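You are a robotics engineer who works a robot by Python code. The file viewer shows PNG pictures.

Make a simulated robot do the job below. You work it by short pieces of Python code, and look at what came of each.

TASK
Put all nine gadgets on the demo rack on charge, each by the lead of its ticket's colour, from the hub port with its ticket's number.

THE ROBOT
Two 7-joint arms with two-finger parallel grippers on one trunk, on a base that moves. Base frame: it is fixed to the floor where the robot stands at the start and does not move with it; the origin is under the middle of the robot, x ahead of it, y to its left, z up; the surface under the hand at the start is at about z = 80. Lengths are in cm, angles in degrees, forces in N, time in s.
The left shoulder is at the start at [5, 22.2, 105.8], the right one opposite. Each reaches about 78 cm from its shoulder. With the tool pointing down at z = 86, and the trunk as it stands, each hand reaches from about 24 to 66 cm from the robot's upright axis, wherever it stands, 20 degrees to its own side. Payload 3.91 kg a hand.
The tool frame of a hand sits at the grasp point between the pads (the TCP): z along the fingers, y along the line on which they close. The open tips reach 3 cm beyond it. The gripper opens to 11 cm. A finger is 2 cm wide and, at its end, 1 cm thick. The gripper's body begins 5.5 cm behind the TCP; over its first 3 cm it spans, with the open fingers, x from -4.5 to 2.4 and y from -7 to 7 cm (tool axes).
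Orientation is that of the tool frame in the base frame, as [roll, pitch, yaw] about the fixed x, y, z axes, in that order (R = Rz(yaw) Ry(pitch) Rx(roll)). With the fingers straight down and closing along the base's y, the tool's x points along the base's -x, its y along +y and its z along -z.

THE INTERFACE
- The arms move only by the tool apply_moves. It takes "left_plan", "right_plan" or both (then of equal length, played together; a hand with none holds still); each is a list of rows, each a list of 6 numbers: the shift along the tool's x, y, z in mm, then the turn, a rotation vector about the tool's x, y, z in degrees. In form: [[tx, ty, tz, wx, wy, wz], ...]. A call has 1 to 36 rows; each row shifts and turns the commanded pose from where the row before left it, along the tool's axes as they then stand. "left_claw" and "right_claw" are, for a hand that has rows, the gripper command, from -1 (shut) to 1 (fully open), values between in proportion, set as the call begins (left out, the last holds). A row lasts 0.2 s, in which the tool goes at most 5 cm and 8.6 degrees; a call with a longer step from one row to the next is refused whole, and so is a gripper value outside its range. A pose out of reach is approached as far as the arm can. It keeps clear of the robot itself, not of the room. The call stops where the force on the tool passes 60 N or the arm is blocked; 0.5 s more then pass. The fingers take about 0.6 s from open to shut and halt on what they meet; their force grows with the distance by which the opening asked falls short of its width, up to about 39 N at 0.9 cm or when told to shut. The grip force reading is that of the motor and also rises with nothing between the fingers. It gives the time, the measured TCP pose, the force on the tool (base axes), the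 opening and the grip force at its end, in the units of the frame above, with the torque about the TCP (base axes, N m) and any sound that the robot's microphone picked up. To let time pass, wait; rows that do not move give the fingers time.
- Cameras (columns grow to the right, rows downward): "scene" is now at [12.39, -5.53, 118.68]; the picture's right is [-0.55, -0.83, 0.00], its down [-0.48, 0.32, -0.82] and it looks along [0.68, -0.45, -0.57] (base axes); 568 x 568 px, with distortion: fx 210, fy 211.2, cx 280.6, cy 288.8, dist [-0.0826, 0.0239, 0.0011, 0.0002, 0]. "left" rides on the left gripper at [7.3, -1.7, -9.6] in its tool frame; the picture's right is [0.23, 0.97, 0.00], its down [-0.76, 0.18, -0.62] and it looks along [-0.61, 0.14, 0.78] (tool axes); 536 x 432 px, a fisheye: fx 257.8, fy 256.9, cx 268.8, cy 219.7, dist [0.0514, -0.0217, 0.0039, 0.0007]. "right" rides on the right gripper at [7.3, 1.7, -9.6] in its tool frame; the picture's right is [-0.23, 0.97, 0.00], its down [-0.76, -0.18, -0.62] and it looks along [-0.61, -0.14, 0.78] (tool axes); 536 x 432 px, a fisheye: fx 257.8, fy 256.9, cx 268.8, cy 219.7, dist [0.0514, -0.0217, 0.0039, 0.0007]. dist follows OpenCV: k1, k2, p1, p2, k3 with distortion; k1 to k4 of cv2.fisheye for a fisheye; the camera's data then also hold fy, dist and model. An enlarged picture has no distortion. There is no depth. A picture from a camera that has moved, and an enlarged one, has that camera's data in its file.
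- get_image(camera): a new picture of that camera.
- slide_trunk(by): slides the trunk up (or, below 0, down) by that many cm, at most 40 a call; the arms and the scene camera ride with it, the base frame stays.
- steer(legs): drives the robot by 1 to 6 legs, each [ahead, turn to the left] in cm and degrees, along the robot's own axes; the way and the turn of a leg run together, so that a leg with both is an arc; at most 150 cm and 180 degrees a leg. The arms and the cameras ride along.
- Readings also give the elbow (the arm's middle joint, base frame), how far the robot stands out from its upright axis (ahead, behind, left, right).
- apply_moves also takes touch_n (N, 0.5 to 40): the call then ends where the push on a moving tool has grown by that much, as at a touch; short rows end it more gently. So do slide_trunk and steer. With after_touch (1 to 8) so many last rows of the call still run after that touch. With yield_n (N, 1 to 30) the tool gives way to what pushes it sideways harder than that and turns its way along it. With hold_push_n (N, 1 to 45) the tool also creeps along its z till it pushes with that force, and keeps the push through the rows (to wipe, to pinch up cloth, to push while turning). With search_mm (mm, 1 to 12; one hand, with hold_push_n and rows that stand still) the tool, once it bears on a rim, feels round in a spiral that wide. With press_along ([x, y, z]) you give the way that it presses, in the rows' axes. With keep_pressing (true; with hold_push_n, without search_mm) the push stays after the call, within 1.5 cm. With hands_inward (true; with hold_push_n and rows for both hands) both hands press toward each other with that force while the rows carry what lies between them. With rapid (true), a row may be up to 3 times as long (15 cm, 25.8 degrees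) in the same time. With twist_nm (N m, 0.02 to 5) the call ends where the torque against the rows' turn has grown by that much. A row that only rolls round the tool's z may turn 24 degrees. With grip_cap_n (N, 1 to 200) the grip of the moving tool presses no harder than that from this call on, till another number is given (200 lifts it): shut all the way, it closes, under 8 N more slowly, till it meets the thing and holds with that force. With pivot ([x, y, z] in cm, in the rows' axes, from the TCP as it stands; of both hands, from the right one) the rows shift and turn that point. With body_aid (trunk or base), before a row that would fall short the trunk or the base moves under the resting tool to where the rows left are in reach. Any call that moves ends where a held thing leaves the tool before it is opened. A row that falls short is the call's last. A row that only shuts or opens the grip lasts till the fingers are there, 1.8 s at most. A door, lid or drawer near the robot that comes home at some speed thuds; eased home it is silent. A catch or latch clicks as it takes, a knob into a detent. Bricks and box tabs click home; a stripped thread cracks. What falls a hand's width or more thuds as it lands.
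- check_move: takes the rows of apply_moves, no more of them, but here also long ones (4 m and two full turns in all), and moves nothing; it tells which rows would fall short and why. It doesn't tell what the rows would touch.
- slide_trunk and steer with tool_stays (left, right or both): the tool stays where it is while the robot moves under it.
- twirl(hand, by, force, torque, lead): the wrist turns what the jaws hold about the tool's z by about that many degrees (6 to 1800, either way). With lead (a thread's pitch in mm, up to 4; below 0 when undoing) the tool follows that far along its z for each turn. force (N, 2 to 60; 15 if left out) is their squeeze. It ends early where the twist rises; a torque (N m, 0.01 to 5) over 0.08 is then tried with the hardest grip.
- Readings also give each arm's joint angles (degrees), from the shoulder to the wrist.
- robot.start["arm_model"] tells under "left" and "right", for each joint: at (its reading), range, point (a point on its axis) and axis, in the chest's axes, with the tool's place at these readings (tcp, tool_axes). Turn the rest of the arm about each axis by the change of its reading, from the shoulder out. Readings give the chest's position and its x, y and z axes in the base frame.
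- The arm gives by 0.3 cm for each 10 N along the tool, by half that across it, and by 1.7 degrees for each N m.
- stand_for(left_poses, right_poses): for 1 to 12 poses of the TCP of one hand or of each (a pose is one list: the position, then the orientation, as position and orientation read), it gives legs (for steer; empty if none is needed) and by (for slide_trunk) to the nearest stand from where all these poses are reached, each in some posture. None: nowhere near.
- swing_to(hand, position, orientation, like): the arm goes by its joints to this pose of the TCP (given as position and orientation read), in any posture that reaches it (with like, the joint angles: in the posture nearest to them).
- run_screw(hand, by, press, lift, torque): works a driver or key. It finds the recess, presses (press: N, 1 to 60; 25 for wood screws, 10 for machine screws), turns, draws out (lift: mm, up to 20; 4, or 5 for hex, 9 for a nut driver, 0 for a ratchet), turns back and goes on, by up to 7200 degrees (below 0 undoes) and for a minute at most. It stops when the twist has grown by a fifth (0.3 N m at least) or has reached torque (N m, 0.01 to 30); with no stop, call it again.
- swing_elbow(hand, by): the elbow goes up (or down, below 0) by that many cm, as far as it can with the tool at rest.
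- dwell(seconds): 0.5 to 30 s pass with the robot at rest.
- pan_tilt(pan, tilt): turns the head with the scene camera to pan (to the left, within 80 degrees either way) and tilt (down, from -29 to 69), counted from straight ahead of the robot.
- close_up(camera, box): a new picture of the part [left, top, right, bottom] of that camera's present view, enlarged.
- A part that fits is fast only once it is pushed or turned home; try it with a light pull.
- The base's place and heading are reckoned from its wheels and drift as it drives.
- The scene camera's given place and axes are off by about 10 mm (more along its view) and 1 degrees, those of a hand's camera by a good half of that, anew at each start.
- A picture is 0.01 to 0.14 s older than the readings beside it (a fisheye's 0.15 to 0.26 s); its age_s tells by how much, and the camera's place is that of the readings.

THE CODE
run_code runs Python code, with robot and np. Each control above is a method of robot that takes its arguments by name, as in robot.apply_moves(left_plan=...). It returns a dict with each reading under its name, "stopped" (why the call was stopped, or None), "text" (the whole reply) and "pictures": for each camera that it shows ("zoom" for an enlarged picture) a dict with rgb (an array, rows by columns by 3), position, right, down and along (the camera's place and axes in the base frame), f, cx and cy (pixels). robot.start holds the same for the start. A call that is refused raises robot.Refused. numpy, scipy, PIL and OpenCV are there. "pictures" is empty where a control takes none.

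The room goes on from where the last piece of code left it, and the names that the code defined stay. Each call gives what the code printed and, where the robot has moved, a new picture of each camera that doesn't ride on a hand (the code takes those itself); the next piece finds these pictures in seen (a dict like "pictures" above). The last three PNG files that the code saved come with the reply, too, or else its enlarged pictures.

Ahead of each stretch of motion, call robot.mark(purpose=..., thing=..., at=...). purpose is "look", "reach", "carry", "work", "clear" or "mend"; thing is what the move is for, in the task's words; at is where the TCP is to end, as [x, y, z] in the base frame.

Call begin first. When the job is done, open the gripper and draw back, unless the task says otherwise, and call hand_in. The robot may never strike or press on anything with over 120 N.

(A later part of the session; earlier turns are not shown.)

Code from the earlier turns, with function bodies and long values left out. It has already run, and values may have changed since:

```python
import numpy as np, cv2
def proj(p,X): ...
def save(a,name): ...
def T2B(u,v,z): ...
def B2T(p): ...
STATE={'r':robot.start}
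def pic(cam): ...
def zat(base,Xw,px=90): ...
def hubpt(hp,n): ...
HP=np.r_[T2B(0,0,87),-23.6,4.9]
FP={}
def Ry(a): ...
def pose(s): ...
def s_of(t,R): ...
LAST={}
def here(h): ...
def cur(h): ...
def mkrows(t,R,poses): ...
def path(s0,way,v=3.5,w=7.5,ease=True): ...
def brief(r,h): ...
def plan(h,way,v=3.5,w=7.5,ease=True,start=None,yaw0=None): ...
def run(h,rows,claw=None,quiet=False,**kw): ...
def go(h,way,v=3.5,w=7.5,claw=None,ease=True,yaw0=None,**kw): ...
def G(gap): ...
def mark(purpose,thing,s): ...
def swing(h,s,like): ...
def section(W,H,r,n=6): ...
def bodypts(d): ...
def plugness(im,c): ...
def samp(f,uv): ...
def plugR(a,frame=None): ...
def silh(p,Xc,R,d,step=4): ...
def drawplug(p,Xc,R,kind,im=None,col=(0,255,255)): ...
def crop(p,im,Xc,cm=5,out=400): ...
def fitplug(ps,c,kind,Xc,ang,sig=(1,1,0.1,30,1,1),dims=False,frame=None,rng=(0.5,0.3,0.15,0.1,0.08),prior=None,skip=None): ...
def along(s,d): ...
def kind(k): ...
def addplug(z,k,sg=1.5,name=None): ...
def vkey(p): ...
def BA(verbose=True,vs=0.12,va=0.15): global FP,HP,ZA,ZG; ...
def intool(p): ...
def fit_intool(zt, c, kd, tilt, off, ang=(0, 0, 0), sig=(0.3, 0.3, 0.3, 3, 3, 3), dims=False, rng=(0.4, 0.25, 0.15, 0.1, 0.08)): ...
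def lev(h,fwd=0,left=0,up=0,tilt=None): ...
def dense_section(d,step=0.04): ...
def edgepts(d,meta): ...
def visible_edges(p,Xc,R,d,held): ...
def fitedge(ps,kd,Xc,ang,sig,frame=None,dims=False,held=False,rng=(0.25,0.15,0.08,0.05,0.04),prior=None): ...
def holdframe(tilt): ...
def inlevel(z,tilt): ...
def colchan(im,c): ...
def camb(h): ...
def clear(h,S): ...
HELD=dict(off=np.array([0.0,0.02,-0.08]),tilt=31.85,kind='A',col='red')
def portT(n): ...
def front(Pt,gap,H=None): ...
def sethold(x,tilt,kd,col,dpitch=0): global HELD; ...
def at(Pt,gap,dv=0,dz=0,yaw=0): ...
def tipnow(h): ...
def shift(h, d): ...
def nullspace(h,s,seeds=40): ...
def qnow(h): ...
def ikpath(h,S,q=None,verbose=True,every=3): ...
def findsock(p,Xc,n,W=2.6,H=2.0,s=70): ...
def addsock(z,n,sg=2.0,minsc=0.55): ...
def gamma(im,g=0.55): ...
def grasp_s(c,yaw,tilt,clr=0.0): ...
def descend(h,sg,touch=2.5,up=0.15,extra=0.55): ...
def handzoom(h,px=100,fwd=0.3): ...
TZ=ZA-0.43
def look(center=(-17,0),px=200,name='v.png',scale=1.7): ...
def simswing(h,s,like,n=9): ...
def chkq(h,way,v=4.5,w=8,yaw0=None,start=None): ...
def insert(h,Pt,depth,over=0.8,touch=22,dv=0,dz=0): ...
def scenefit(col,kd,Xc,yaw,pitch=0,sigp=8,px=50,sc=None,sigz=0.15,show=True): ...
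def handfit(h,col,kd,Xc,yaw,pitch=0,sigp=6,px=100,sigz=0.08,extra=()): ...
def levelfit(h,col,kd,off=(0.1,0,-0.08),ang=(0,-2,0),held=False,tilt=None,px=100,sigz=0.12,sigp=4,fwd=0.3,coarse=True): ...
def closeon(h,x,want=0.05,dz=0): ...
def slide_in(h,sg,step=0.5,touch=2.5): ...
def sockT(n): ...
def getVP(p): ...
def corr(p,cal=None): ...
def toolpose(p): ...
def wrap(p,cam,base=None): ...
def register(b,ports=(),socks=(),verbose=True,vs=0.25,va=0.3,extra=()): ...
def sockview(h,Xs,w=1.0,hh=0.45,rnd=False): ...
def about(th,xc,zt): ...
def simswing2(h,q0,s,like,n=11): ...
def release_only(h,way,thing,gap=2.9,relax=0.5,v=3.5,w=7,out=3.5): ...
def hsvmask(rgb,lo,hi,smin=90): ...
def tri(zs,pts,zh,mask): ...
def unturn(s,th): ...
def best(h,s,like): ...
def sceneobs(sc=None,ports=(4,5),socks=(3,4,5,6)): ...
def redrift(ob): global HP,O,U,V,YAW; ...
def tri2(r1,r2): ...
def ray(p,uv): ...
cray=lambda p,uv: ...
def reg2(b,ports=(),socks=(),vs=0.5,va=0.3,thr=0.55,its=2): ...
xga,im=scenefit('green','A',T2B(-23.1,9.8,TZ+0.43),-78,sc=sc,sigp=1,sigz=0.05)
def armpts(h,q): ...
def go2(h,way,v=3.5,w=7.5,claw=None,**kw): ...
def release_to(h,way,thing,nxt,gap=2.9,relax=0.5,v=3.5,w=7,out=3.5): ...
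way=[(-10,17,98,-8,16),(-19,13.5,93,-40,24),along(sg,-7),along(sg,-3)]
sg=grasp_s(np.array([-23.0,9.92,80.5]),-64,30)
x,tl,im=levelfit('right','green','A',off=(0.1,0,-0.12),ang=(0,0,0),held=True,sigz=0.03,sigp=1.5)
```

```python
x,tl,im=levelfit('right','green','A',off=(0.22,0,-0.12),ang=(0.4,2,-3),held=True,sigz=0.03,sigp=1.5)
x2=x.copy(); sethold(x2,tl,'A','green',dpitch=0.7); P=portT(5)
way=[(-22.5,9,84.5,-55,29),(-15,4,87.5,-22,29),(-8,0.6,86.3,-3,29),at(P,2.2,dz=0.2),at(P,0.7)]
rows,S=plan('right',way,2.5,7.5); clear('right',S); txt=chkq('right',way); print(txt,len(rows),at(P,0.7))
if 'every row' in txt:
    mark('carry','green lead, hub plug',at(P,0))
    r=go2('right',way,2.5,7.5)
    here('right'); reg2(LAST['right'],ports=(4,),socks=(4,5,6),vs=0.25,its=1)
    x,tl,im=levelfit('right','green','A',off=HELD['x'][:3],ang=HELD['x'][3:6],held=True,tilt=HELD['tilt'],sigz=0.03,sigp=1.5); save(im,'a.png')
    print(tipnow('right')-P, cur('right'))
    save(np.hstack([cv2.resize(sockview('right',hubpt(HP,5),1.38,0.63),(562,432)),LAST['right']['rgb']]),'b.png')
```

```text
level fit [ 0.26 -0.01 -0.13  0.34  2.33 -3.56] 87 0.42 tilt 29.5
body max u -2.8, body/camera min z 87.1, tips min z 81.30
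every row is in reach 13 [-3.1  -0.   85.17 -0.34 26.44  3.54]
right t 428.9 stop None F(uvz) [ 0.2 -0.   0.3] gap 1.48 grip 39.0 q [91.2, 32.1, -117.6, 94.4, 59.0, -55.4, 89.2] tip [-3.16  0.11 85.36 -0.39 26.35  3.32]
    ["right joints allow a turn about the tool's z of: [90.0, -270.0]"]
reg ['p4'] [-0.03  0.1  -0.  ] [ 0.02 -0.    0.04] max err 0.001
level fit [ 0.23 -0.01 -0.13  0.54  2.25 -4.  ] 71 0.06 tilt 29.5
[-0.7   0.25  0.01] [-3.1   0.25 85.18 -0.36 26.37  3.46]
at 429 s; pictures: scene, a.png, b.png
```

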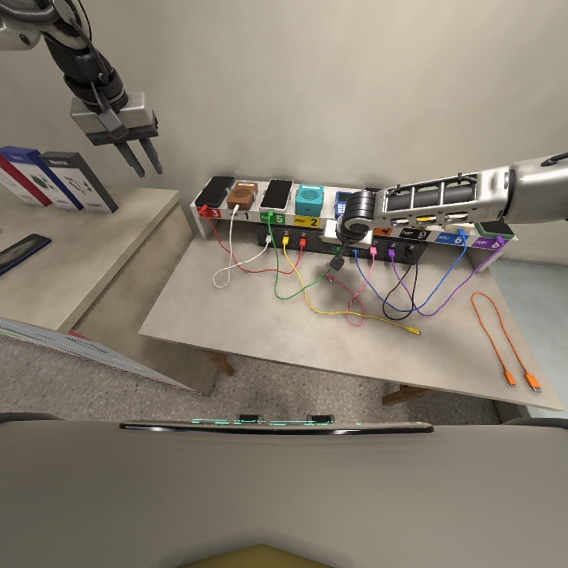

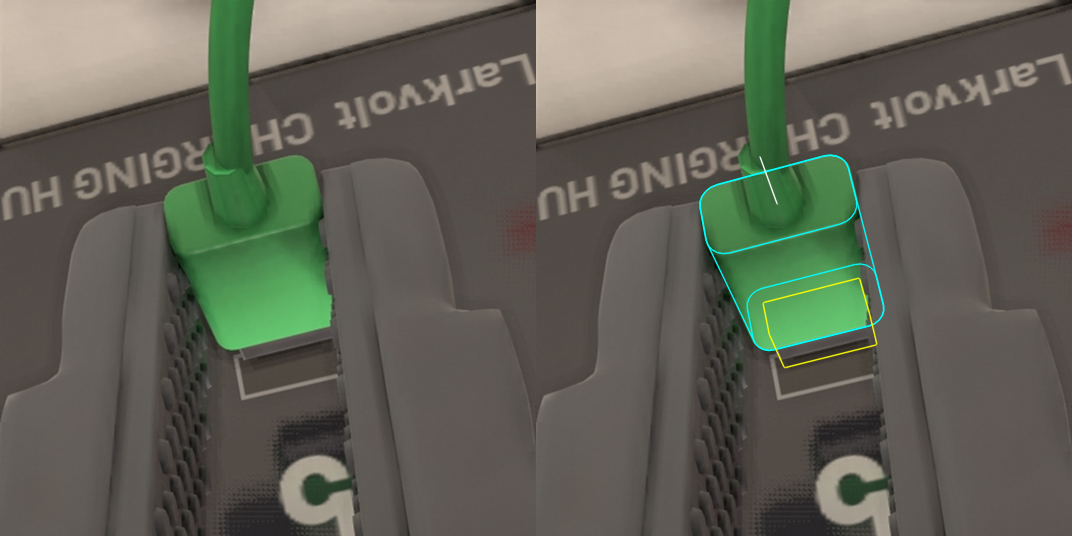

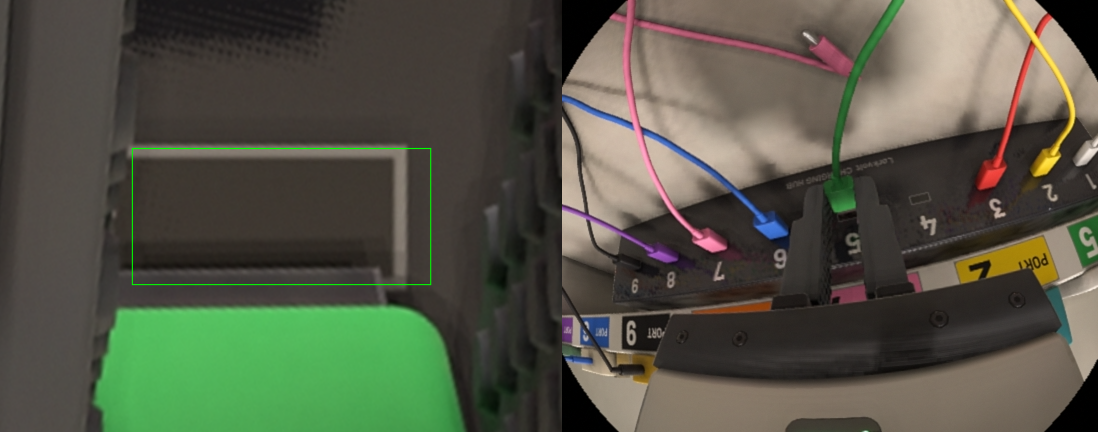

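```python
r=robot.dwell(seconds=0.5); STATE['r']=r; brief(r,'right')
here('right'); reg2(LAST['right'],ports=(4,),socks=(4,5,6),vs=0.25,its=1)
x,tl,im=levelfit('right','green','A',off=HELD['x'][:3],ang=x[3:6],held=True,tilt=HELD['tilt'],sigz=0.03,sigp=1.5)
sethold(x.copy(),tl,'A','green',dpitch=0.7); print(tipnow('right')-P, cur('right'))
save(sockview('right',hubpt(HP,5),1.38,0.63),'b.png')
```

```text
right t 429.4 stop None F(uvz) [-0.7  0.3 -0.4] gap 1.48 grip 39.0 q [91.2, 32.1, -117.6, 94.6, 58.8, -55.6, 89.4] tip [-3.34  0.01 85.33 -0.48 26.55  3.31]
reg ['p4'] [0.02 0.08 0.08] [ 0.01 -0.04  0.03] max err 0.001
level fit [ 0.25 -0.01 -0.13  0.56  2.38 -3.94] 79 0.13 tilt 29.5
[-0.7  0.2  0.1] [-3.09  0.19 85.27 -0.43 26.46  3.38]
at 429 s; pictures: scene, b.png
```

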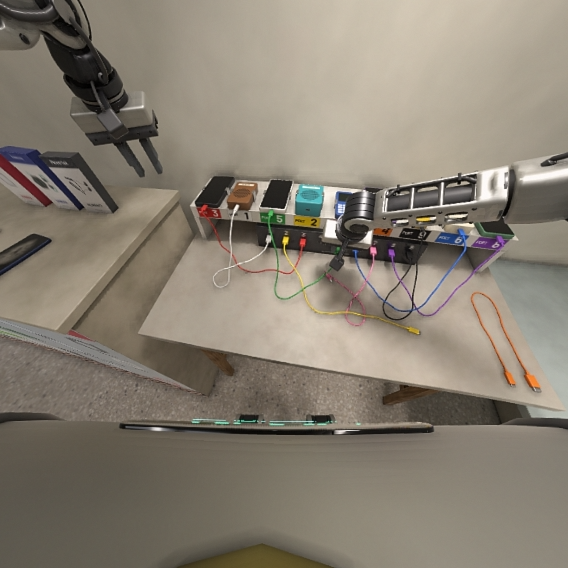

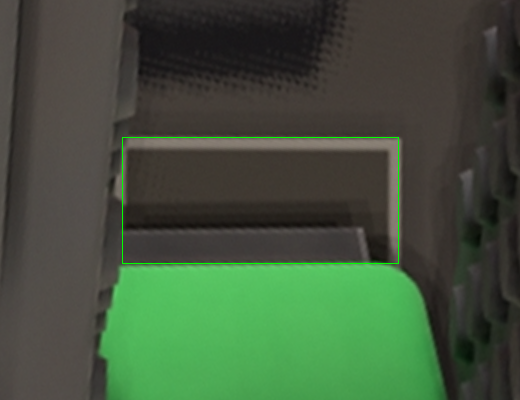

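```python
mark('work','green lead, hub plug',at(P,-0.95))
r=insert('right',P,0.95,over=0.75)
here('right'); reg2(LAST['right'],ports=(4,),vs=0.25,its=1); x,tl,im=levelfit('right','green','A',off=HELD['x'][:3],ang=HELD['x'][3:6],held=True,tilt=HELD['tilt'],sigz=0.03); save(im,'a.png'); print(tipnow('right')-P)
zh=zat(LAST['right'],T2B(-11,0.5,80.5),90); save(gamma(zh['rgb'],0.7),'b.png'); look((-20,-15),200,'v.png',1.6)
```

```text
right t 432.6 stop None F(uvz) [-10.4  -1.5   2. ] gap 1.48 grip 38.9 q [90.2, 31.1, -116.6, 88.7, 62.6, -53.5, 83.7] tip [-1.27  0.07 85.21 -0.45 25.66  3.7 ]
    ["right joints allow a turn about the tool's z of: [100.0, -260.0]", 'heard: snap']
   torque [0.07, 0.22, -0.02] tip-port (unregistered) [ 1.26  0.18 -0.02]
reg ['p4'] [-0.02 -0.02 -0.05] [-0.    0.02 -0.01] max err 0.001
level fit [ 0.22 -0.01 -0.14  0.6   0.47 -3.79] 79 0.29 tilt 29.5
[ 1.21  0.06 -0.16]
at 433 s; pictures: scene, a.png, b.png, v.png
```

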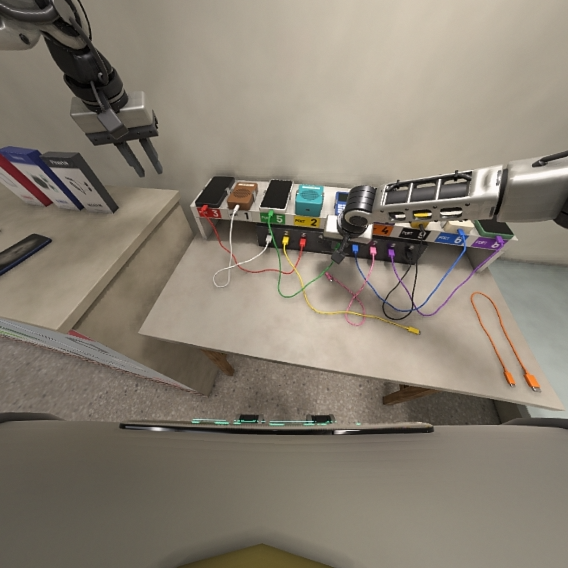

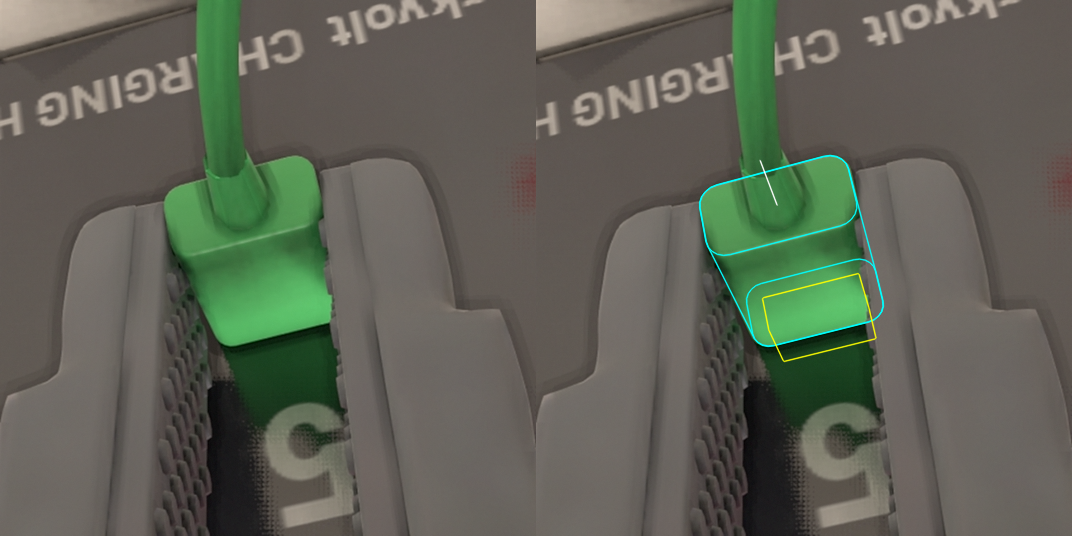

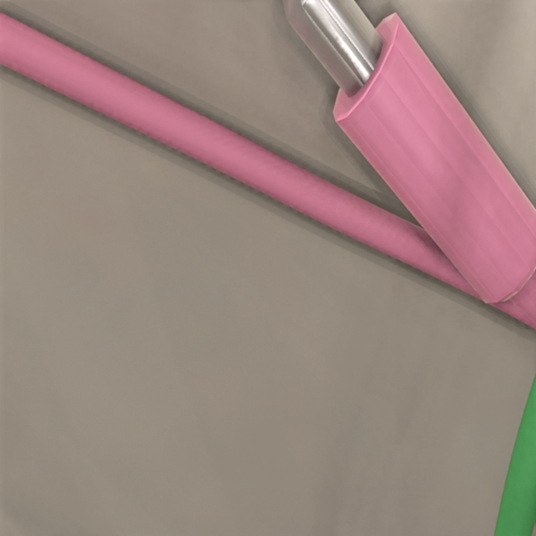

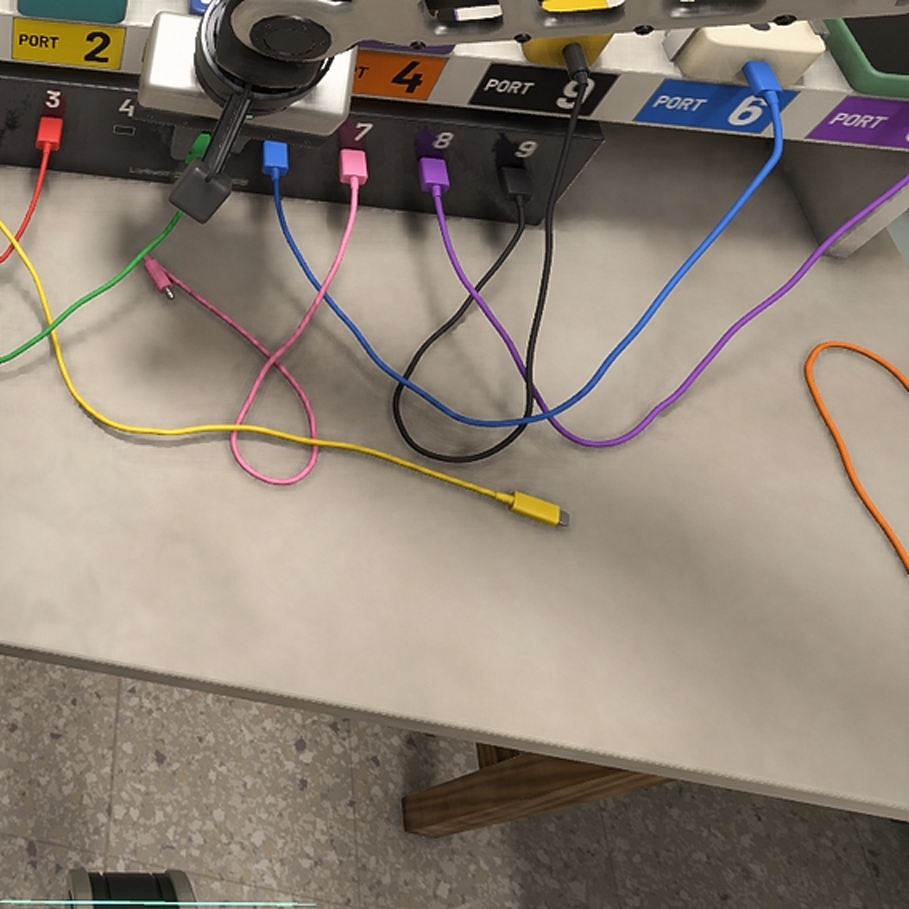

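```python
sc=pic('scene'); xoa,im1=scenefit('orange','A',T2B(-30.8,-44.7,TZ+0.43),183,sc=sc,sigp=1,sigz=0.03); xoc,im2=scenefit('orange','C',T2B(-31,-40.4,TZ+0.34),183,sc=sc,sigp=1,sigz=0.03); save(np.hstack([im1,im2]),'a.png')
rb=STATE['r']['robot x, y, heading']; AX=B2T(np.array([rb[0],rb[1],80.]))
c=B2T(xoa[:3])
for th in(0,-8,-12):
    print('turn',th)
    for yw in(183,173):
        print(' yaw',yw); nullspace('right',unturn(grasp_s(c,yw,30),th),seeds=25)
    print('  g4',best('right',unturn((-0.8,9.8,95.5,0,10),th),(75,-5,-85,55,60,-85,70)))
```

```text
orange A [-30.88 -44.74  80.5 ] [184.47  -2.42  -0.11] 183 0.41
orange C [-31.07 -40.35  80.41] [183.94  -1.64   5.88] 149 0.28
turn 0
 yaw 183
   [  65.   87. -102.   83.  -85.   83.    1.] elbow [-43. -44. 117.] m 32
   [ 33.  87. -68.  83. -87.  85.   1.] elbow [-44. -44. 116.] m 30
   [-14.  81. -13.  83. -95.  92.   1.] elbow [-45. -44. 113.] m 23
   [ -17.   69.    5.   83. -110.  105.   -2.] elbow [-48. -43. 108.] m 10
   [ 32.  10.  68.  83. 123. 114. -75.] elbow [-34. -19.  95.] m 1
   [ 45.   7.  81.  83. 107. 102. -81.] elbow [-30. -17.  98.] m 13
 yaw 173
   [  37.   12.   73.   79.  -60. -114.  112.] elbow [-32. -20.  96.] m 1
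   [ 53.  87. -90.  79. -80.  83.   5.] elbow [-43. -44. 117.] m 32
   [ 31.  87. -67.  79. -82.  85.   5.] elbow [-44. -44. 116.] m 30
   [ 15.  86. -49.  79. -83.  86.   6.] elbow [-44. -44. 116.] m 29
   [ -0.  85. -32.  79. -85.  88.   6.] elbow [-44. -44. 115.] m 27
   [-16.  80.  -9.  79. -92.  93.   6.] elbow [-46. -44. 113.] m 22
   [ 37.  12.  73.  79. 120. 114. -68.] elbow [-32. -20.  96.] m 1
   [ 49.  10.  86.  79. 103. 102. -73.] elbow [-28. -18. 100.] m 13
  g4 (array([ 82.,  10., -77.,  60.,  69., -90.,  57.]), 0.0, 'margin', np.float64(25.0))
turn -8
 yaw 183
   [  36.    6.   59.   78.  -57. -114.  109.] elbow [-32. -17.  96.] m 1
   [ 100.   69. -146.   78.  -73.   76.   -1.] elbow [-35. -40. 119.] m 1
   [  72.   75. -105.   78.  -87.   87.    1.] elbow [-37. -41. 115.] m 28
   [ 40.  74. -63.  78. -97.  96.   1.] elbow [-39. -42. 112.] m 19
   [  17.   66.  -28.   78. -111.  107.   -2.] elbow [-41. -41. 107.] m 8
   [  11.   59.  -12.   78. -123.  114.   -6.] elbow [-42. -39. 104.] m 1
   [ 71.   0. 103.  78.  76.  79. -76.] elbow [-23. -12. 108.] m 23
 yaw 173
   [  41.    7.   64.   74.  -60. -114.  117.] elbow [-31. -17.  97.] m 1
   [  53.    3.   81.   74.  -79. -102.  112.] elbow [-27. -15. 101.] m 13
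   [  88.   73. -128.   74.  -75.   82.    5.] elbow [-36. -41. 117.] m 19
   [  70.   75. -103.   74.  -82.   87.    6.] elbow [-38. -41. 115.] m 28
   [ 50.  75. -77.  74. -89.  93.   6.] elbow [-39. -42. 113.] m 22
   [ 33.  73. -54.  74. -96.  98.   6.] elbow [-40. -42. 111.] m 17
   [  23.   70.  -38.   74. -102.  103.    5.] elbow [-40. -41. 109.] m 12
   [  12.   59.  -11.   74. -120.  114.    1.] elbow [-42. -39. 104.] m 1
  g4 (array([ 83.,  -5., -77.,  43.,  68., -88.,  49.]), 0.0, 'margin', np.float64(18.0))
turn -12
 yaw 183
   [  38.    4.   54.   74.  -57. -114.  112.] elbow [-31. -15.  96.] m 1
   [  87.   66. -126.   74.  -79.   83.    0.] elbow [-33. -39. 117.] m 21
   [  77.   68. -110.   74.  -85.   87.    1.] elbow [-34. -40. 115.] m 28
   [ 65.  69. -94.  74. -91.  92.   1.] elbow [-35. -40. 113.] m 23
   [ 53.  69. -77.  74. -97.  96.   1.] elbow [-36. -40. 111.] m 19
   [  34.   65.  -47.   74. -109.  105.   -1.] elbow [-38. -39. 108.] m 10
   [  22.   57.  -24.   74. -123.  114.   -6.] elbow [-39. -38. 104.] m 1
   [ 38.   4.  54.  74. 123. 114. -68.] elbow [-31. -15.  96.] m 1
   [ 77.  -1. 110.  74.  67.  74. -71.] elbow [-22. -11. 111.] m 22
 yaw 173
   [  43.    5.   60.   71.  -60. -114.  119.] elbow [-30. -16.  98.] m 1
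   [  51.    1.   73.   71.  -75. -105.  115.] elbow [-28. -14. 100.] m 10
   [  97.   61. -146.   71.  -63.   76.    2.] elbow [-31. -38. 119.] m 1
   [  80.   68. -116.   71.  -78.   86.    5.] elbow [-34. -39. 116.] m 29
   [ 60.  69. -86.  71. -89.  94.   6.] elbow [-36. -40. 112.] m 21
   [  23.   56.  -23.   71. -120.  114.    1.] elbow [-39. -38. 104.] m 1
   [ 43.   5.  60.  71. 120. 114. -61.] elbow [-30. -16.  98.] m 1
  g4 (array([ 84., -14., -77.,  32.,  68., -85.,  43.]), 0.0, 'margin', np.float64(9.0))
at 433 s; pictures: a.png
```

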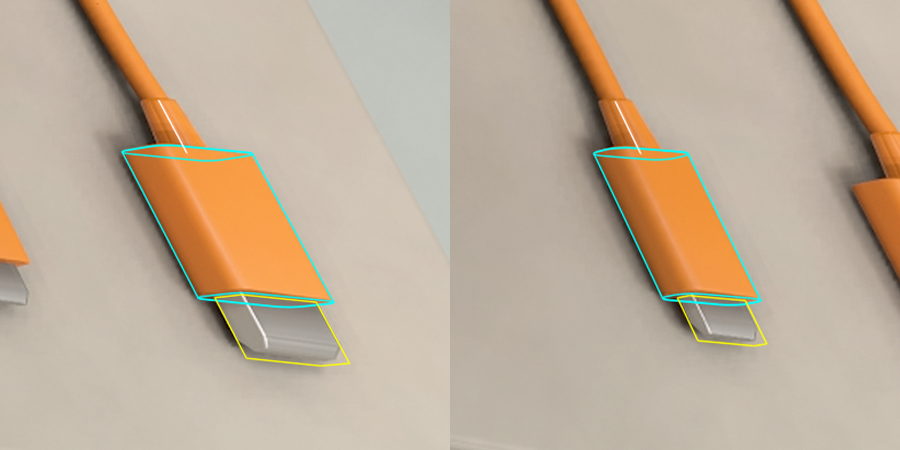

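```python
zs=zat(sc,T2B(-15,-1,80.5),70); im=cv2.resize(gamma(zs['rgb'],0.8),None,fx=1.7,fy=1.7,interpolation=cv2.INTER_CUBIC)
def grid(zs,im,us,vs,k):
    im=im.copy()
    for u in us:
        for v in vs:
            p=proj(zs,T2B(u,v,TZ+0.17))*k; cv2.circle(im,(int(p[0]),int(p[1])),2,(255,0,0),-1)
            if u%4==0 and v%4==0: cv2.putText(im,f'{u},{v}',(int(p[0])+3,int(p[1])-3),0,0.4,(0,0,0),1,cv2.LINE_AA)
    return im
save(grid(zs,im,range(-26,-5,2),range(-10,11,2),1.7),'a.png')
```

```text
at 433 s; pictures: a.png
```

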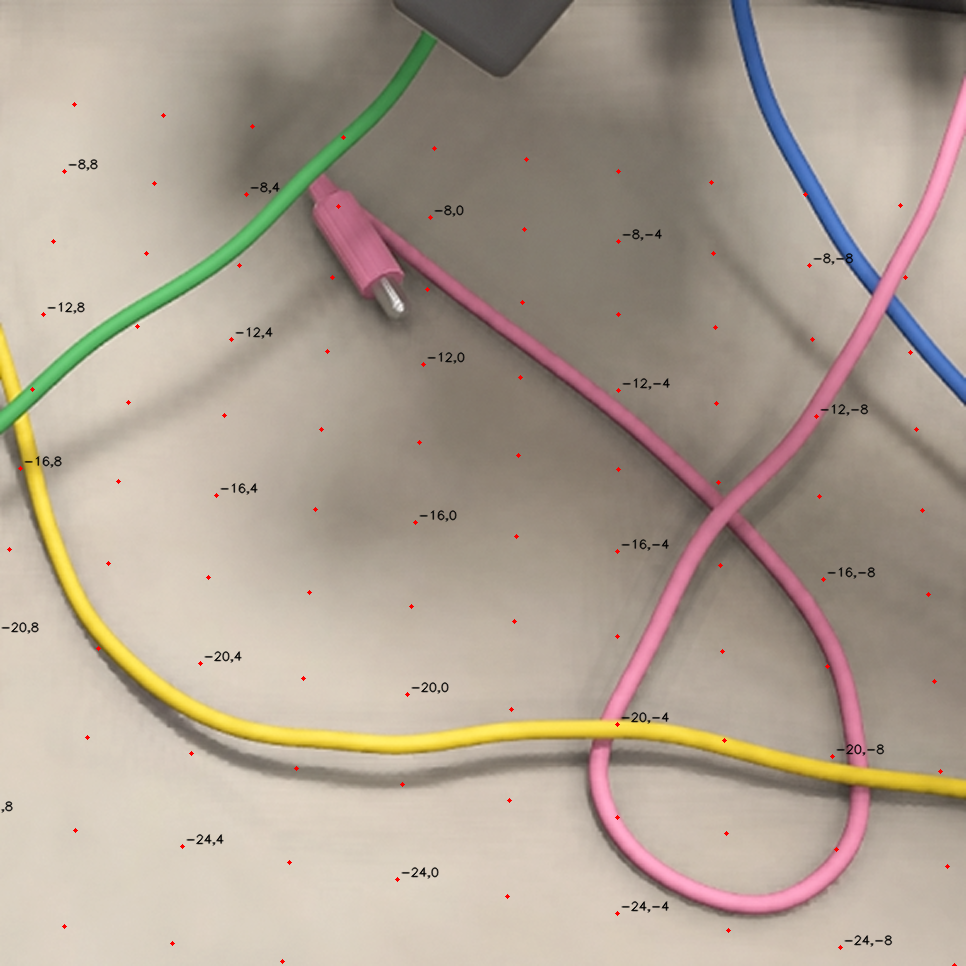

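```python
sg=np.array([-10.9,-1.8,TZ+0.1,51,3,0]); way=[(-9,-1,88.5,22,15),(-10.8,-1.7,85,48,4),sg+[0,0,1.8,0,0,0]]
s0=cur('right'); full=[along(s0,-3.5)]+way+[sg]; rows,S=plan('right',full,3,7); clear('right',S); ikpath('right',S)
r=release_to('right',way,'green lead, hub plug','pink lead',gap=2.4,relax=0.4,v=3)
here('right'); reg2(LAST['right'],ports=(4,),vs=0.25,its=1); zh=zat(LAST['right'],T2B(-10.9,-1.8,80.3),120); save(np.hstack([grid(zh,gamma(zh['rgb'],0.75),range(-14,-6),range(-5,3),1)[:432],LAST['right']['rgb']]),'a.png'); print(cur('right'))
```

```text
body max u -1.2, body/camera min z 88.5, tips min z 80.12
  [-2.  0. 86. -1. 26.] [  84.   34. -105.   90.   59.  -61.   80.] e0.0 elb [-23. -26. 115.] wr [-11.  -1. 106.]
  [-7. -1. 88. 10. 21.] [ 78.  41. -92. 102.  60. -71.  66.] e0.0 elb [-25. -29. 113.] wr [-14.  -2. 109.]
  [-9. -1. 88. 27. 13.] [ 76.  42. -89. 102.  69. -75.  44.] e0.0 elb [-26. -30. 113.] wr [-14.  -3. 110.]
  [-11.  -2.  86.  45.   5.] [ 74.  40. -89.  96.  75. -78.  22.] e0.0 elb [-25. -28. 112.] wr [-12.  -3. 108.]
  [-11.  -2.  80.  51.   3.] [ 67.  37. -89.  89.  71. -75.  13.] e0.0 elb [-26. -27. 109.] wr [-12.  -3. 102.]
body max u -1.4, body/camera min z 90.3, tips min z 81.92
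right t 436.6 stop None F(uvz) [-0.2  0.2 -0.2] gap 2.37 grip 0.0 q [92.1, 33.5, -119.5, 92.6, 89.0, -58.4, 18.2] tip [-10.85  -1.68  82.19  51.15   3.4   -0.3 ]
    ["right joints allow a turn about the tool's z of: [150.0, -190.0]"]
reg [] [0. 0. 0.] [0. 0. 0.] max err -1.000
[-10.79  -1.64  82.12  50.97   3.41  -0.19]
at 437 s; pictures: scene, a.png
```

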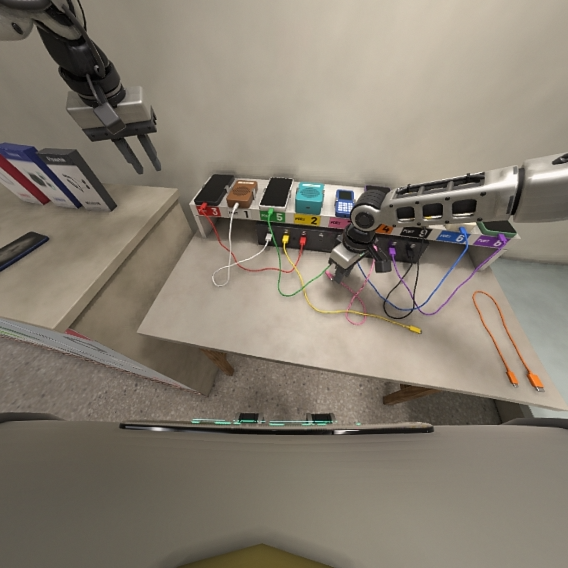

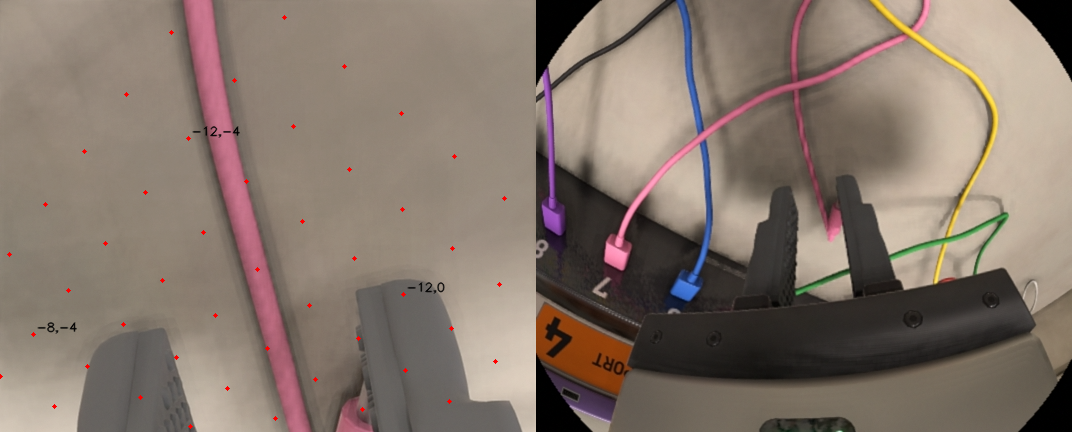

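```python
sg=np.array([-11.1,-2.1,TZ+0.08,51,3,0]); r=descend('right',sg,up=0.02)
r=run('right',[[0]*6]*2,claw=-1,grip_cap_n=15)
here('right'); z,s=handzoom('right',140,0.3); save(gamma(z['rgb'],0.75),'a.png')
```

```text
right t 439.4 stop None F(uvz) [-0.2 -0.4 -0.3] gap 2.37 grip 0.0 q [90.1, 32.7, -121.7, 90.7, 88.6, -55.4, 17.6] tip [-10.94  -2.23  80.03  50.98   3.1    0.1 ]
    ["right joints allow a turn about the tool's z of: [150.0, -190.0]", 'a touch in row 10; it went on from row 11']
right t 441.0 stop None F(uvz) [-0.5 -0.  -0.7] gap 0.29 grip 18.9 q [90.0, 32.7, -121.6, 90.8, 88.5, -55.5, 17.8] tip [-11.02  -2.14  80.09  50.98   3.1    0.1 ]
    ["right joints allow a turn about the tool's z of: [150.0, -190.0]"]
at 441 s; pictures: scene, a.png
```

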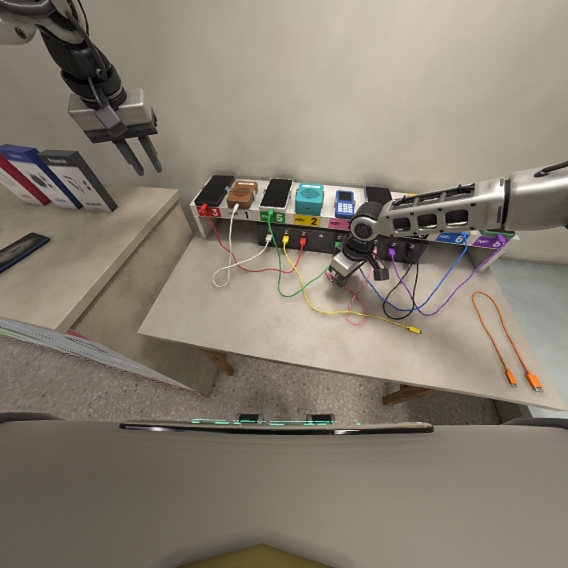

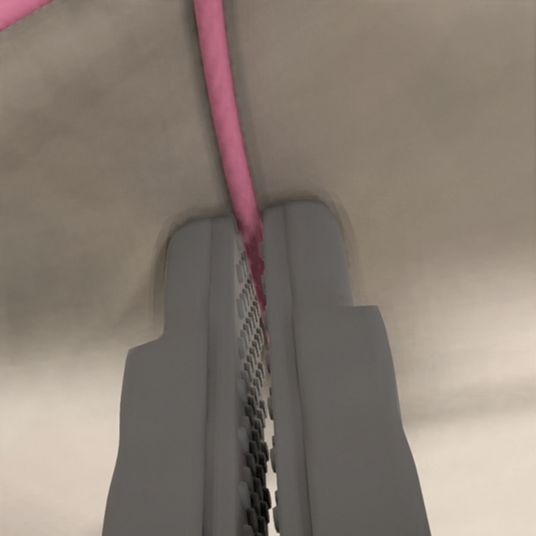

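```python
way=[(-12,-2.7,80.6,35,3),(-14,-2.7,80.7,17,3),(-17,-1.7,80.9,4,3),(-20.5,-0.9,81.2,0,3)]
rows,S=plan('right',way,1.5,6); clear('right',S); txt=chkq('right',way); print(txt,len(rows))
mark('work','pink lead',way[-1])
r=go2('right',way,1.5,6)
here('right'); save(LAST['right']['rgb'],'a.png'); look((-15,-1),110,'v.png',1.5)
```

```text
body max u -3.2, body/camera min z 88.5, tips min z 80.10
every row is in reach 12
right t 443.8 stop None F(uvz) [-0.1  0.4  0. ] gap 0.29 grip 18.6 q [92.0, 33.7, -122.9, 112.8, 74.7, -60.4, 93.3] tip [-20.56  -0.92  81.3    0.07   3.    -0.1 ]
    ["right joints allow a turn about the tool's z of: [80.0, -270.0]"]
at 444 s; pictures: scene, a.png, v.png
```

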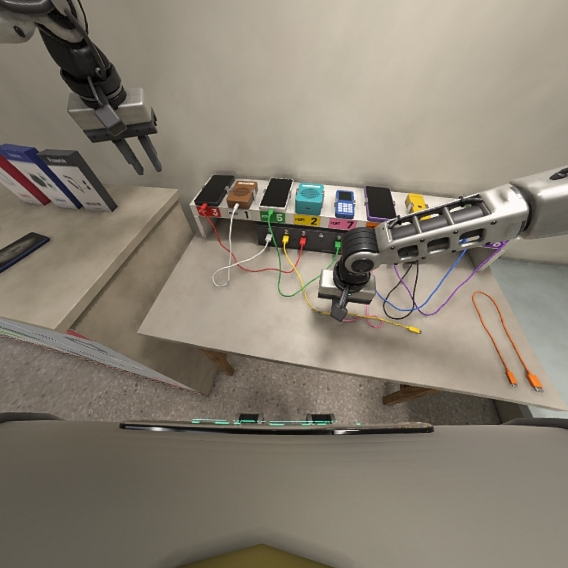

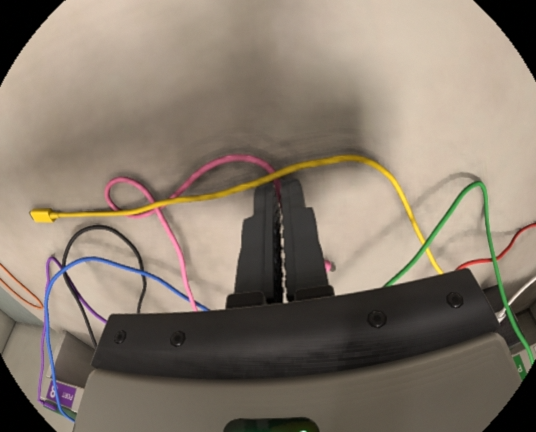

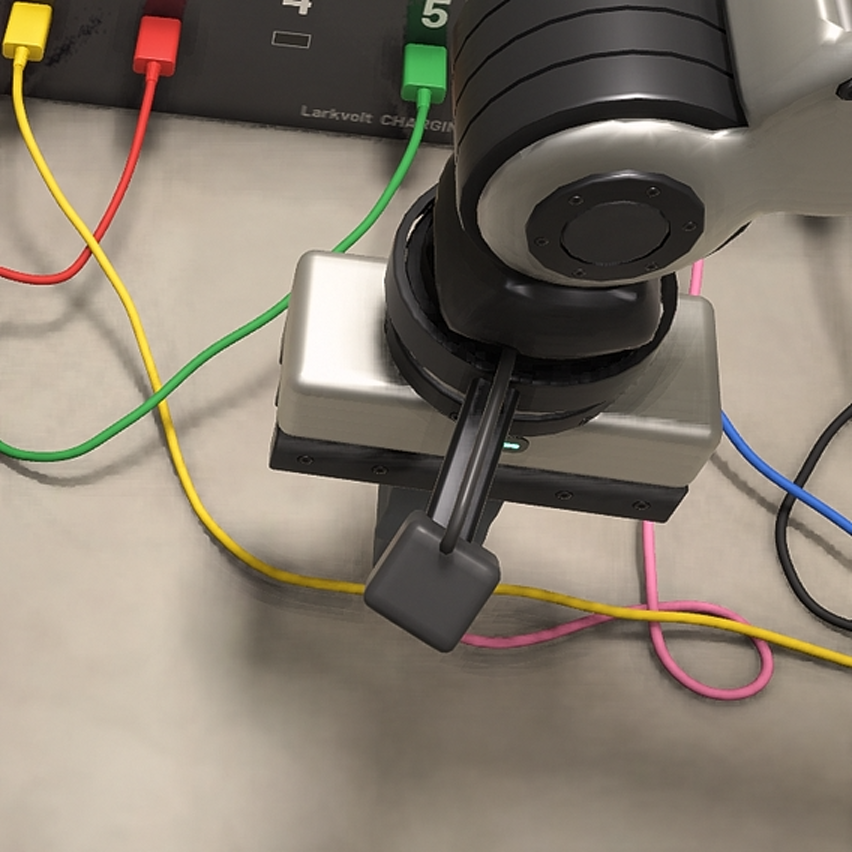

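```python
here('left'); zl=zat(LAST['left'],T2B(-14,1,80.5),50); zr=zat(LAST['right'],T2B(-14,1.5,80.5),90)
save(np.hstack([gamma(zl['rgb'],0.7),grid(zr,gamma(zr['rgb'],0.7),range(-18,-9),range(-1,6),1)]),'a.png')
```

```text
at 444 s; pictures: a.png
```

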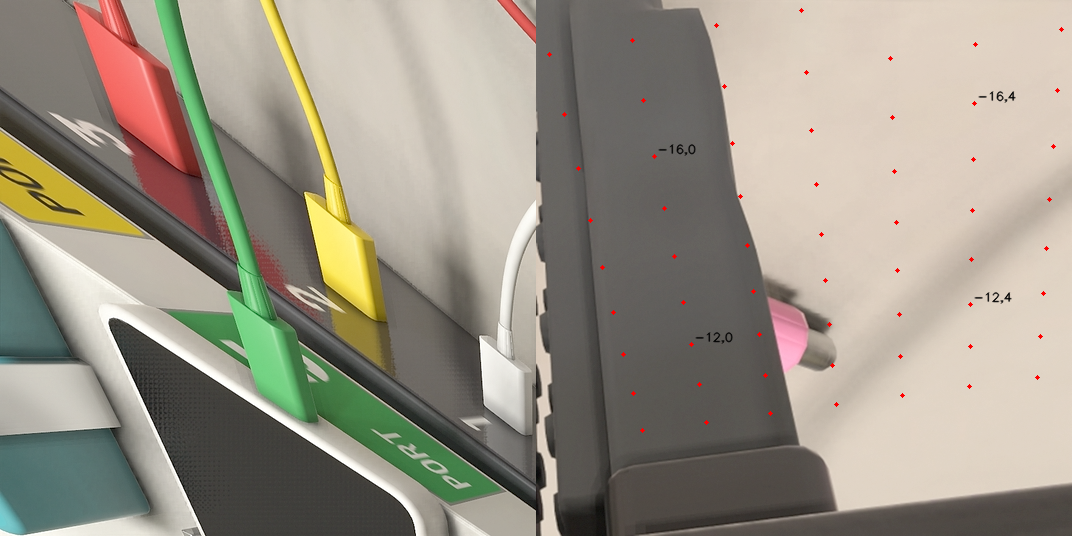

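```python
r=go('right',[(-23,-1.0,80.9,0,3)],1.2,6)
mark('clear','pink lead',(-22,-14,96,-25,10))
way=[(-22.7,-1,85,0,4),(-21,-6,93,-12,8),(-20,-14,98,-25,10)]
t,R=here('right'); S=path(s_of(t,R),way,4,7); rows=[[0]*6]*2+mkrows(t,R,[pose(s) for s in S]); txt=robot.check_move(right_plan=rows)['text']; print(txt)
if 'every row' in txt:
    r=run('right',rows,claw=G(3.2),grip_cap_n=200)
    mark('reach','orange lead, hub plug',grasp_s(B2T(xoa[:3]),184,30))
    r=robot.steer(legs=[[0,-8]]); STATE['r']=r; brief(r,'right'); print(r['robot x, y, heading'],r['stopped'])
    sc=pic('scene'); ob=sceneobs(sc,ports=(4,),socks=(4,5,6)); redrift(ob); look((-18,-5),190,'v.png',1.5)
```

```text
right t 445.0 stop None F(uvz) [ 0.7 -0.1  0.1] gap 0.29 grip 18.7 q [91.1, 34.1, -123.4, 117.5, 70.9, -61.4, 98.7] tip [-23.09  -0.97  80.9    0.06   3.    -0.2 ]
    ["right joints allow a turn about the tool's z of: [80.0, -270.0]"]
every row is in reach
right t 447.8 stop None F(uvz) [ 0.3  0.7 -0.5] gap 3.21 grip 0.1 q [118.2, 65.7, -118.7, 132.3, 86.4, -81.9, 99.7] tip [-20.16 -13.97  98.01 -24.93  10.1    0.  ]
    ["right joints allow a turn about the tool's z of: [70.0, -270.0]"]
right t 449.0 stop None F(uvz) [-0.1  0.5 -0.4] gap 3.21 grip 0.1 q [118.1, 65.5, -118.7, 132.3, 86.4, -82.0, 100.3] tip [-23.49 -19.46  98.   -33.61  10.3    0.1 ]
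[18.19, -18.36, -21.1] None
p4 0.91 [ 0.   -0.17 -0.05]
g4 0.85 [-0.   -0.16 -0.01]
g5 0.74 [-0.   -0.14 -0.02]
g6 0.86 [ 0.   -0.17 -0.05]
drift [-0.03 -0.01 -0.12] res 0.015651291395366453
at 449 s; pictures: scene, v.png
```

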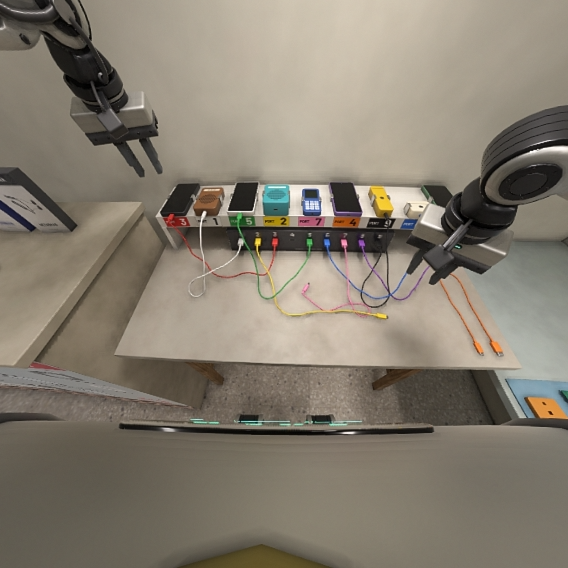

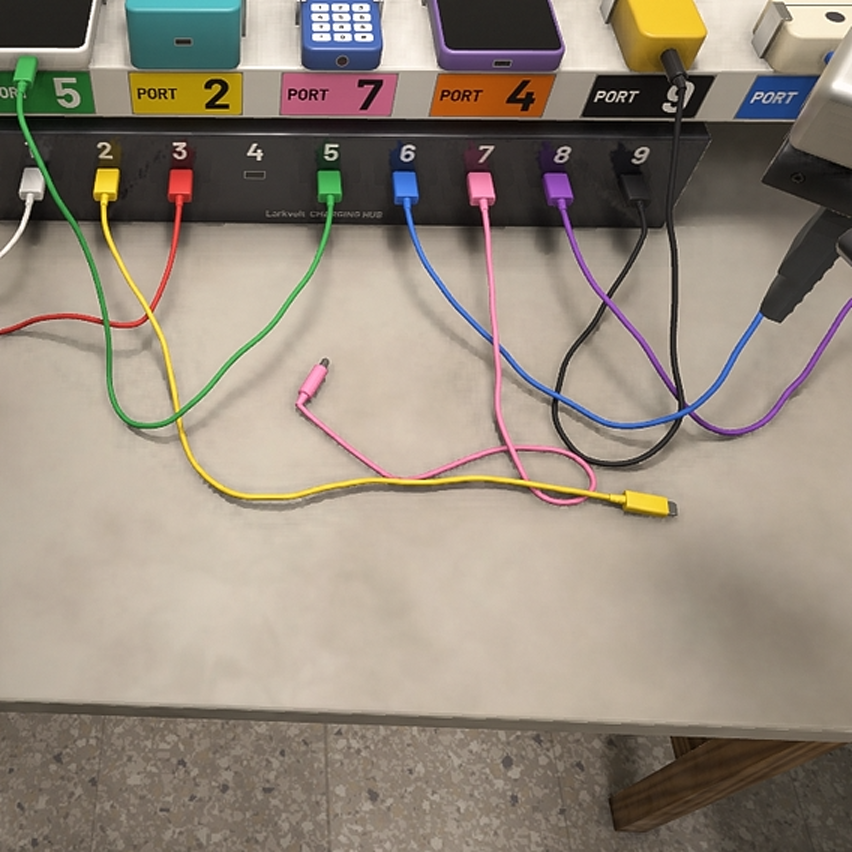

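```python
xoa,im1=scenefit('orange','A',T2B(-30.9,-44.7,TZ+0.43),184,sc=sc,sigp=1,sigz=0.03); xoc,im2=scenefit('orange','C',T2B(-31,-40.4,TZ+0.34),184,sc=sc,sigp=1,sigz=0.03); save(np.hstack([im1,im2]),'a.png')
sg=grasp_s(B2T(xoa[:3]),xoa[3]-360,30); print(sg,along(sg,-13))
for s1,lk in((along(sg,-13),(90,72,-115,85,-85,85,0)),((-26,-40,95,-160,22),(90,72,-110,100,-88,88,-10))):
    simswing2('right',qnow('right'),s1,lk,9)
```

```text
orange A [-30.87 -44.71  80.5 ] [184.32  -2.32  -0.13] 182 0.44
orange C [-31.05 -40.32  80.41] [183.66  -1.4    5.65] 144 0.29
[ -30.87  -44.71   80.55 -175.68   30.      0.  ] [ -24.39  -44.22   91.81 -175.68   30.      0.  ]
[  96.   70. -114.   73.  -83.  103.   -1.] 0.0
  tip [-23. -19.  98.] body maxu -17 minz 106 wrist [-27. -17. 120.] elbow [-40. -42. 124.]
  tip [-11. -17. 101.] body maxu -11 minz 105 wrist [-24. -19. 119.] elbow [-40. -42. 123.]
  tip [ -3. -16. 107.] body maxu -6 minz 104 wrist [-21. -22. 118.] elbow [-40. -42. 123.]
  tip [  0. -14. 111.] body maxu -3 minz 103 wrist [-18. -25. 117.] elbow [-40. -42. 122.]
  tip [ -1. -13. 111.] body maxu -2 minz 103 wrist [-16. -28. 116.] elbow [-41. -43. 121.]
  tip [ -5. -14. 106.] body maxu -3 minz 102 wrist [-15. -32. 115.] elbow [-41. -43. 121.]
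  tip [-10. -20.  98.] body maxu -1 minz 99 wrist [-14. -35. 113.] elbow [-41. -43. 120.]
  tip [-17. -32.  92.] body maxu -2 minz 97 wrist [-13. -39. 112.] elbow [-41. -43. 120.]
  tip [-24. -44.  92.] body maxu -6 minz 97 wrist [-13. -43. 111.] elbow [-41. -43. 119.]
[  99.   80. -106.   98.  -90.  105.   -0.] 0.0
  tip [-23. -19.  98.] body maxu -17 minz 106 wrist [-27. -17. 120.] elbow [-40. -42. 124.]
  tip [-12. -16. 102.] body maxu -12 minz 105 wrist [-25. -19. 119.] elbow [-41. -43. 123.]
  tip [ -5. -13. 109.] body maxu -8 minz 105 wrist [-23. -21. 119.] elbow [-42. -43. 123.]
  tip [ -4. -10. 115.] body maxu -7 minz 105 wrist [-22. -23. 119.] elbow [-42. -43. 122.]
  tip [ -8.  -8. 115.] body maxu -7 minz 106 wrist [-20. -26. 118.] elbow [-43. -44. 121.]
  tip [-12.  -9. 110.] body maxu -7 minz 106 wrist [-19. -28. 117.] elbow [-43. -44. 121.]
  tip [-17. -15. 102.] body maxu -6 minz 102 wrist [-19. -31. 117.] elbow [-44. -44. 120.]
  tip [-21. -27.  96.] body maxu -7 minz 101 wrist [-18. -34. 116.] elbow [-45. -45. 119.]
  tip [-26. -40.  95.] body maxu -9 minz 102 wrist [-18. -37. 115.] elbow [-46. -45. 119.]
at 449 s; pictures: a.png
```

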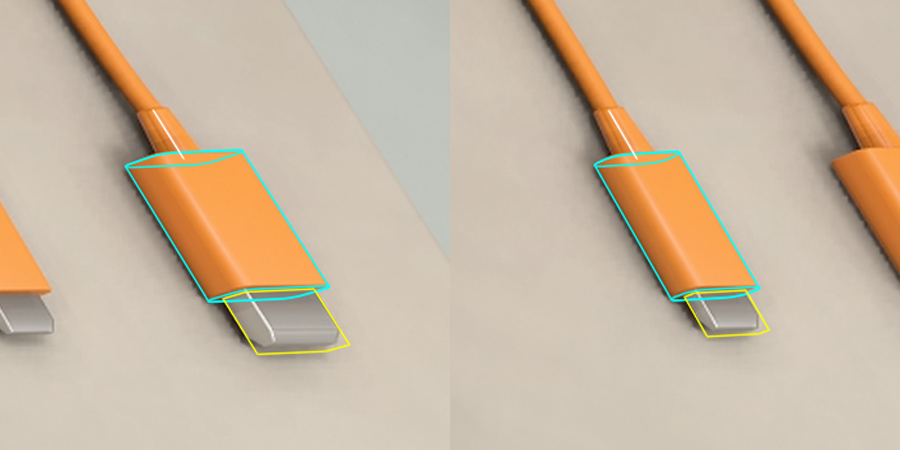

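```python
r=swing('right',(-26,-40,95,-160,22),(90,72,-110,100,-88,88,-10))
here('right'); save(LAST['right']['rgb'],'a.png')
way=[along(sg,-7),along(sg,-3)]; rows,S=plan('right',way,3,7); clear('right',S); print(chkq('right',way+[sg])); ikpath('right',S)
```

```text
right t 454.5 stop None F(uvz) [ 0.5  0.5 -1.4] gap 3.21 grip 0.1 q [104.4, 79.7, -111.6, 98.0, -88.6, 104.2, -0.4] tip [ -25.9   -39.96   95.07 -160.11   21.9    -0.  ]
body max u -8.5, body/camera min z 88.3, tips min z 82.65
every row is in reach
  [ -26.  -41.   94. -163.   23.] [  98.   79. -106.   95.  -89.  105.    0.] e0.0 elb [-46. -45. 119.] wr [-18. -38. 114.]
  [ -27.  -44.   88. -175.   30.] [  82.   75. -101.   80.  -88.  101.    1.] e0.0 elb [-44. -44. 117.] wr [-16. -43. 107.]
  [ -29.  -45.   83. -176.   30.] [ 70.  76. -96.  79. -89.  94.   1.] e0.0 elb [-44. -44. 115.] wr [-18. -44. 102.]
at 455 s; pictures: scene, a.png
```

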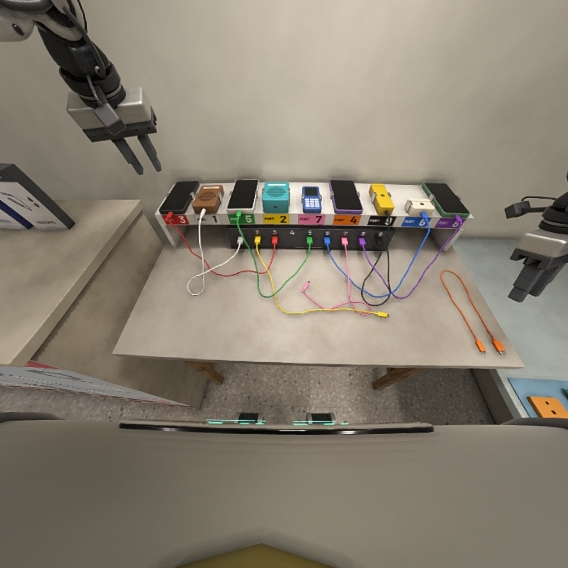

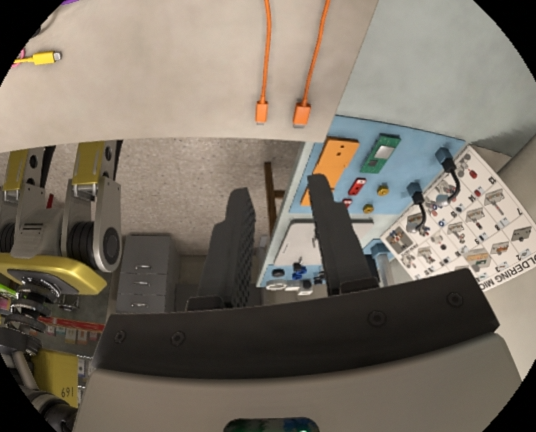

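```python
r=go2('right',way,3,7)
here('right'); x,im=handfit('right','orange','A',xoa[:3],184,0,sigp=2); save(np.hstack([im[:432],LAST['right']['rgb']]),'a.png'); print(cur('right'))
```

```text
right t 456.4 stop None F(uvz) [ 0.1 -0.9  0.2] gap 3.21 grip 0.1 q [86.4, 74.7, -116.3, 79.9, -84.6, 90.7, 1.1] tip [ -29.37  -44.44   83.28 -175.46   30.1    -0.09]
    ["right joints allow a turn about the tool's z of: [170.0, -170.0]"]
orange A [-30.73 -44.86  80.33] [182.1   -0.5    0.37] 195 0.2
[ -29.27  -44.41   83.3  -175.51   30.1     0.1 ]
at 456 s; pictures: scene, a.png
```

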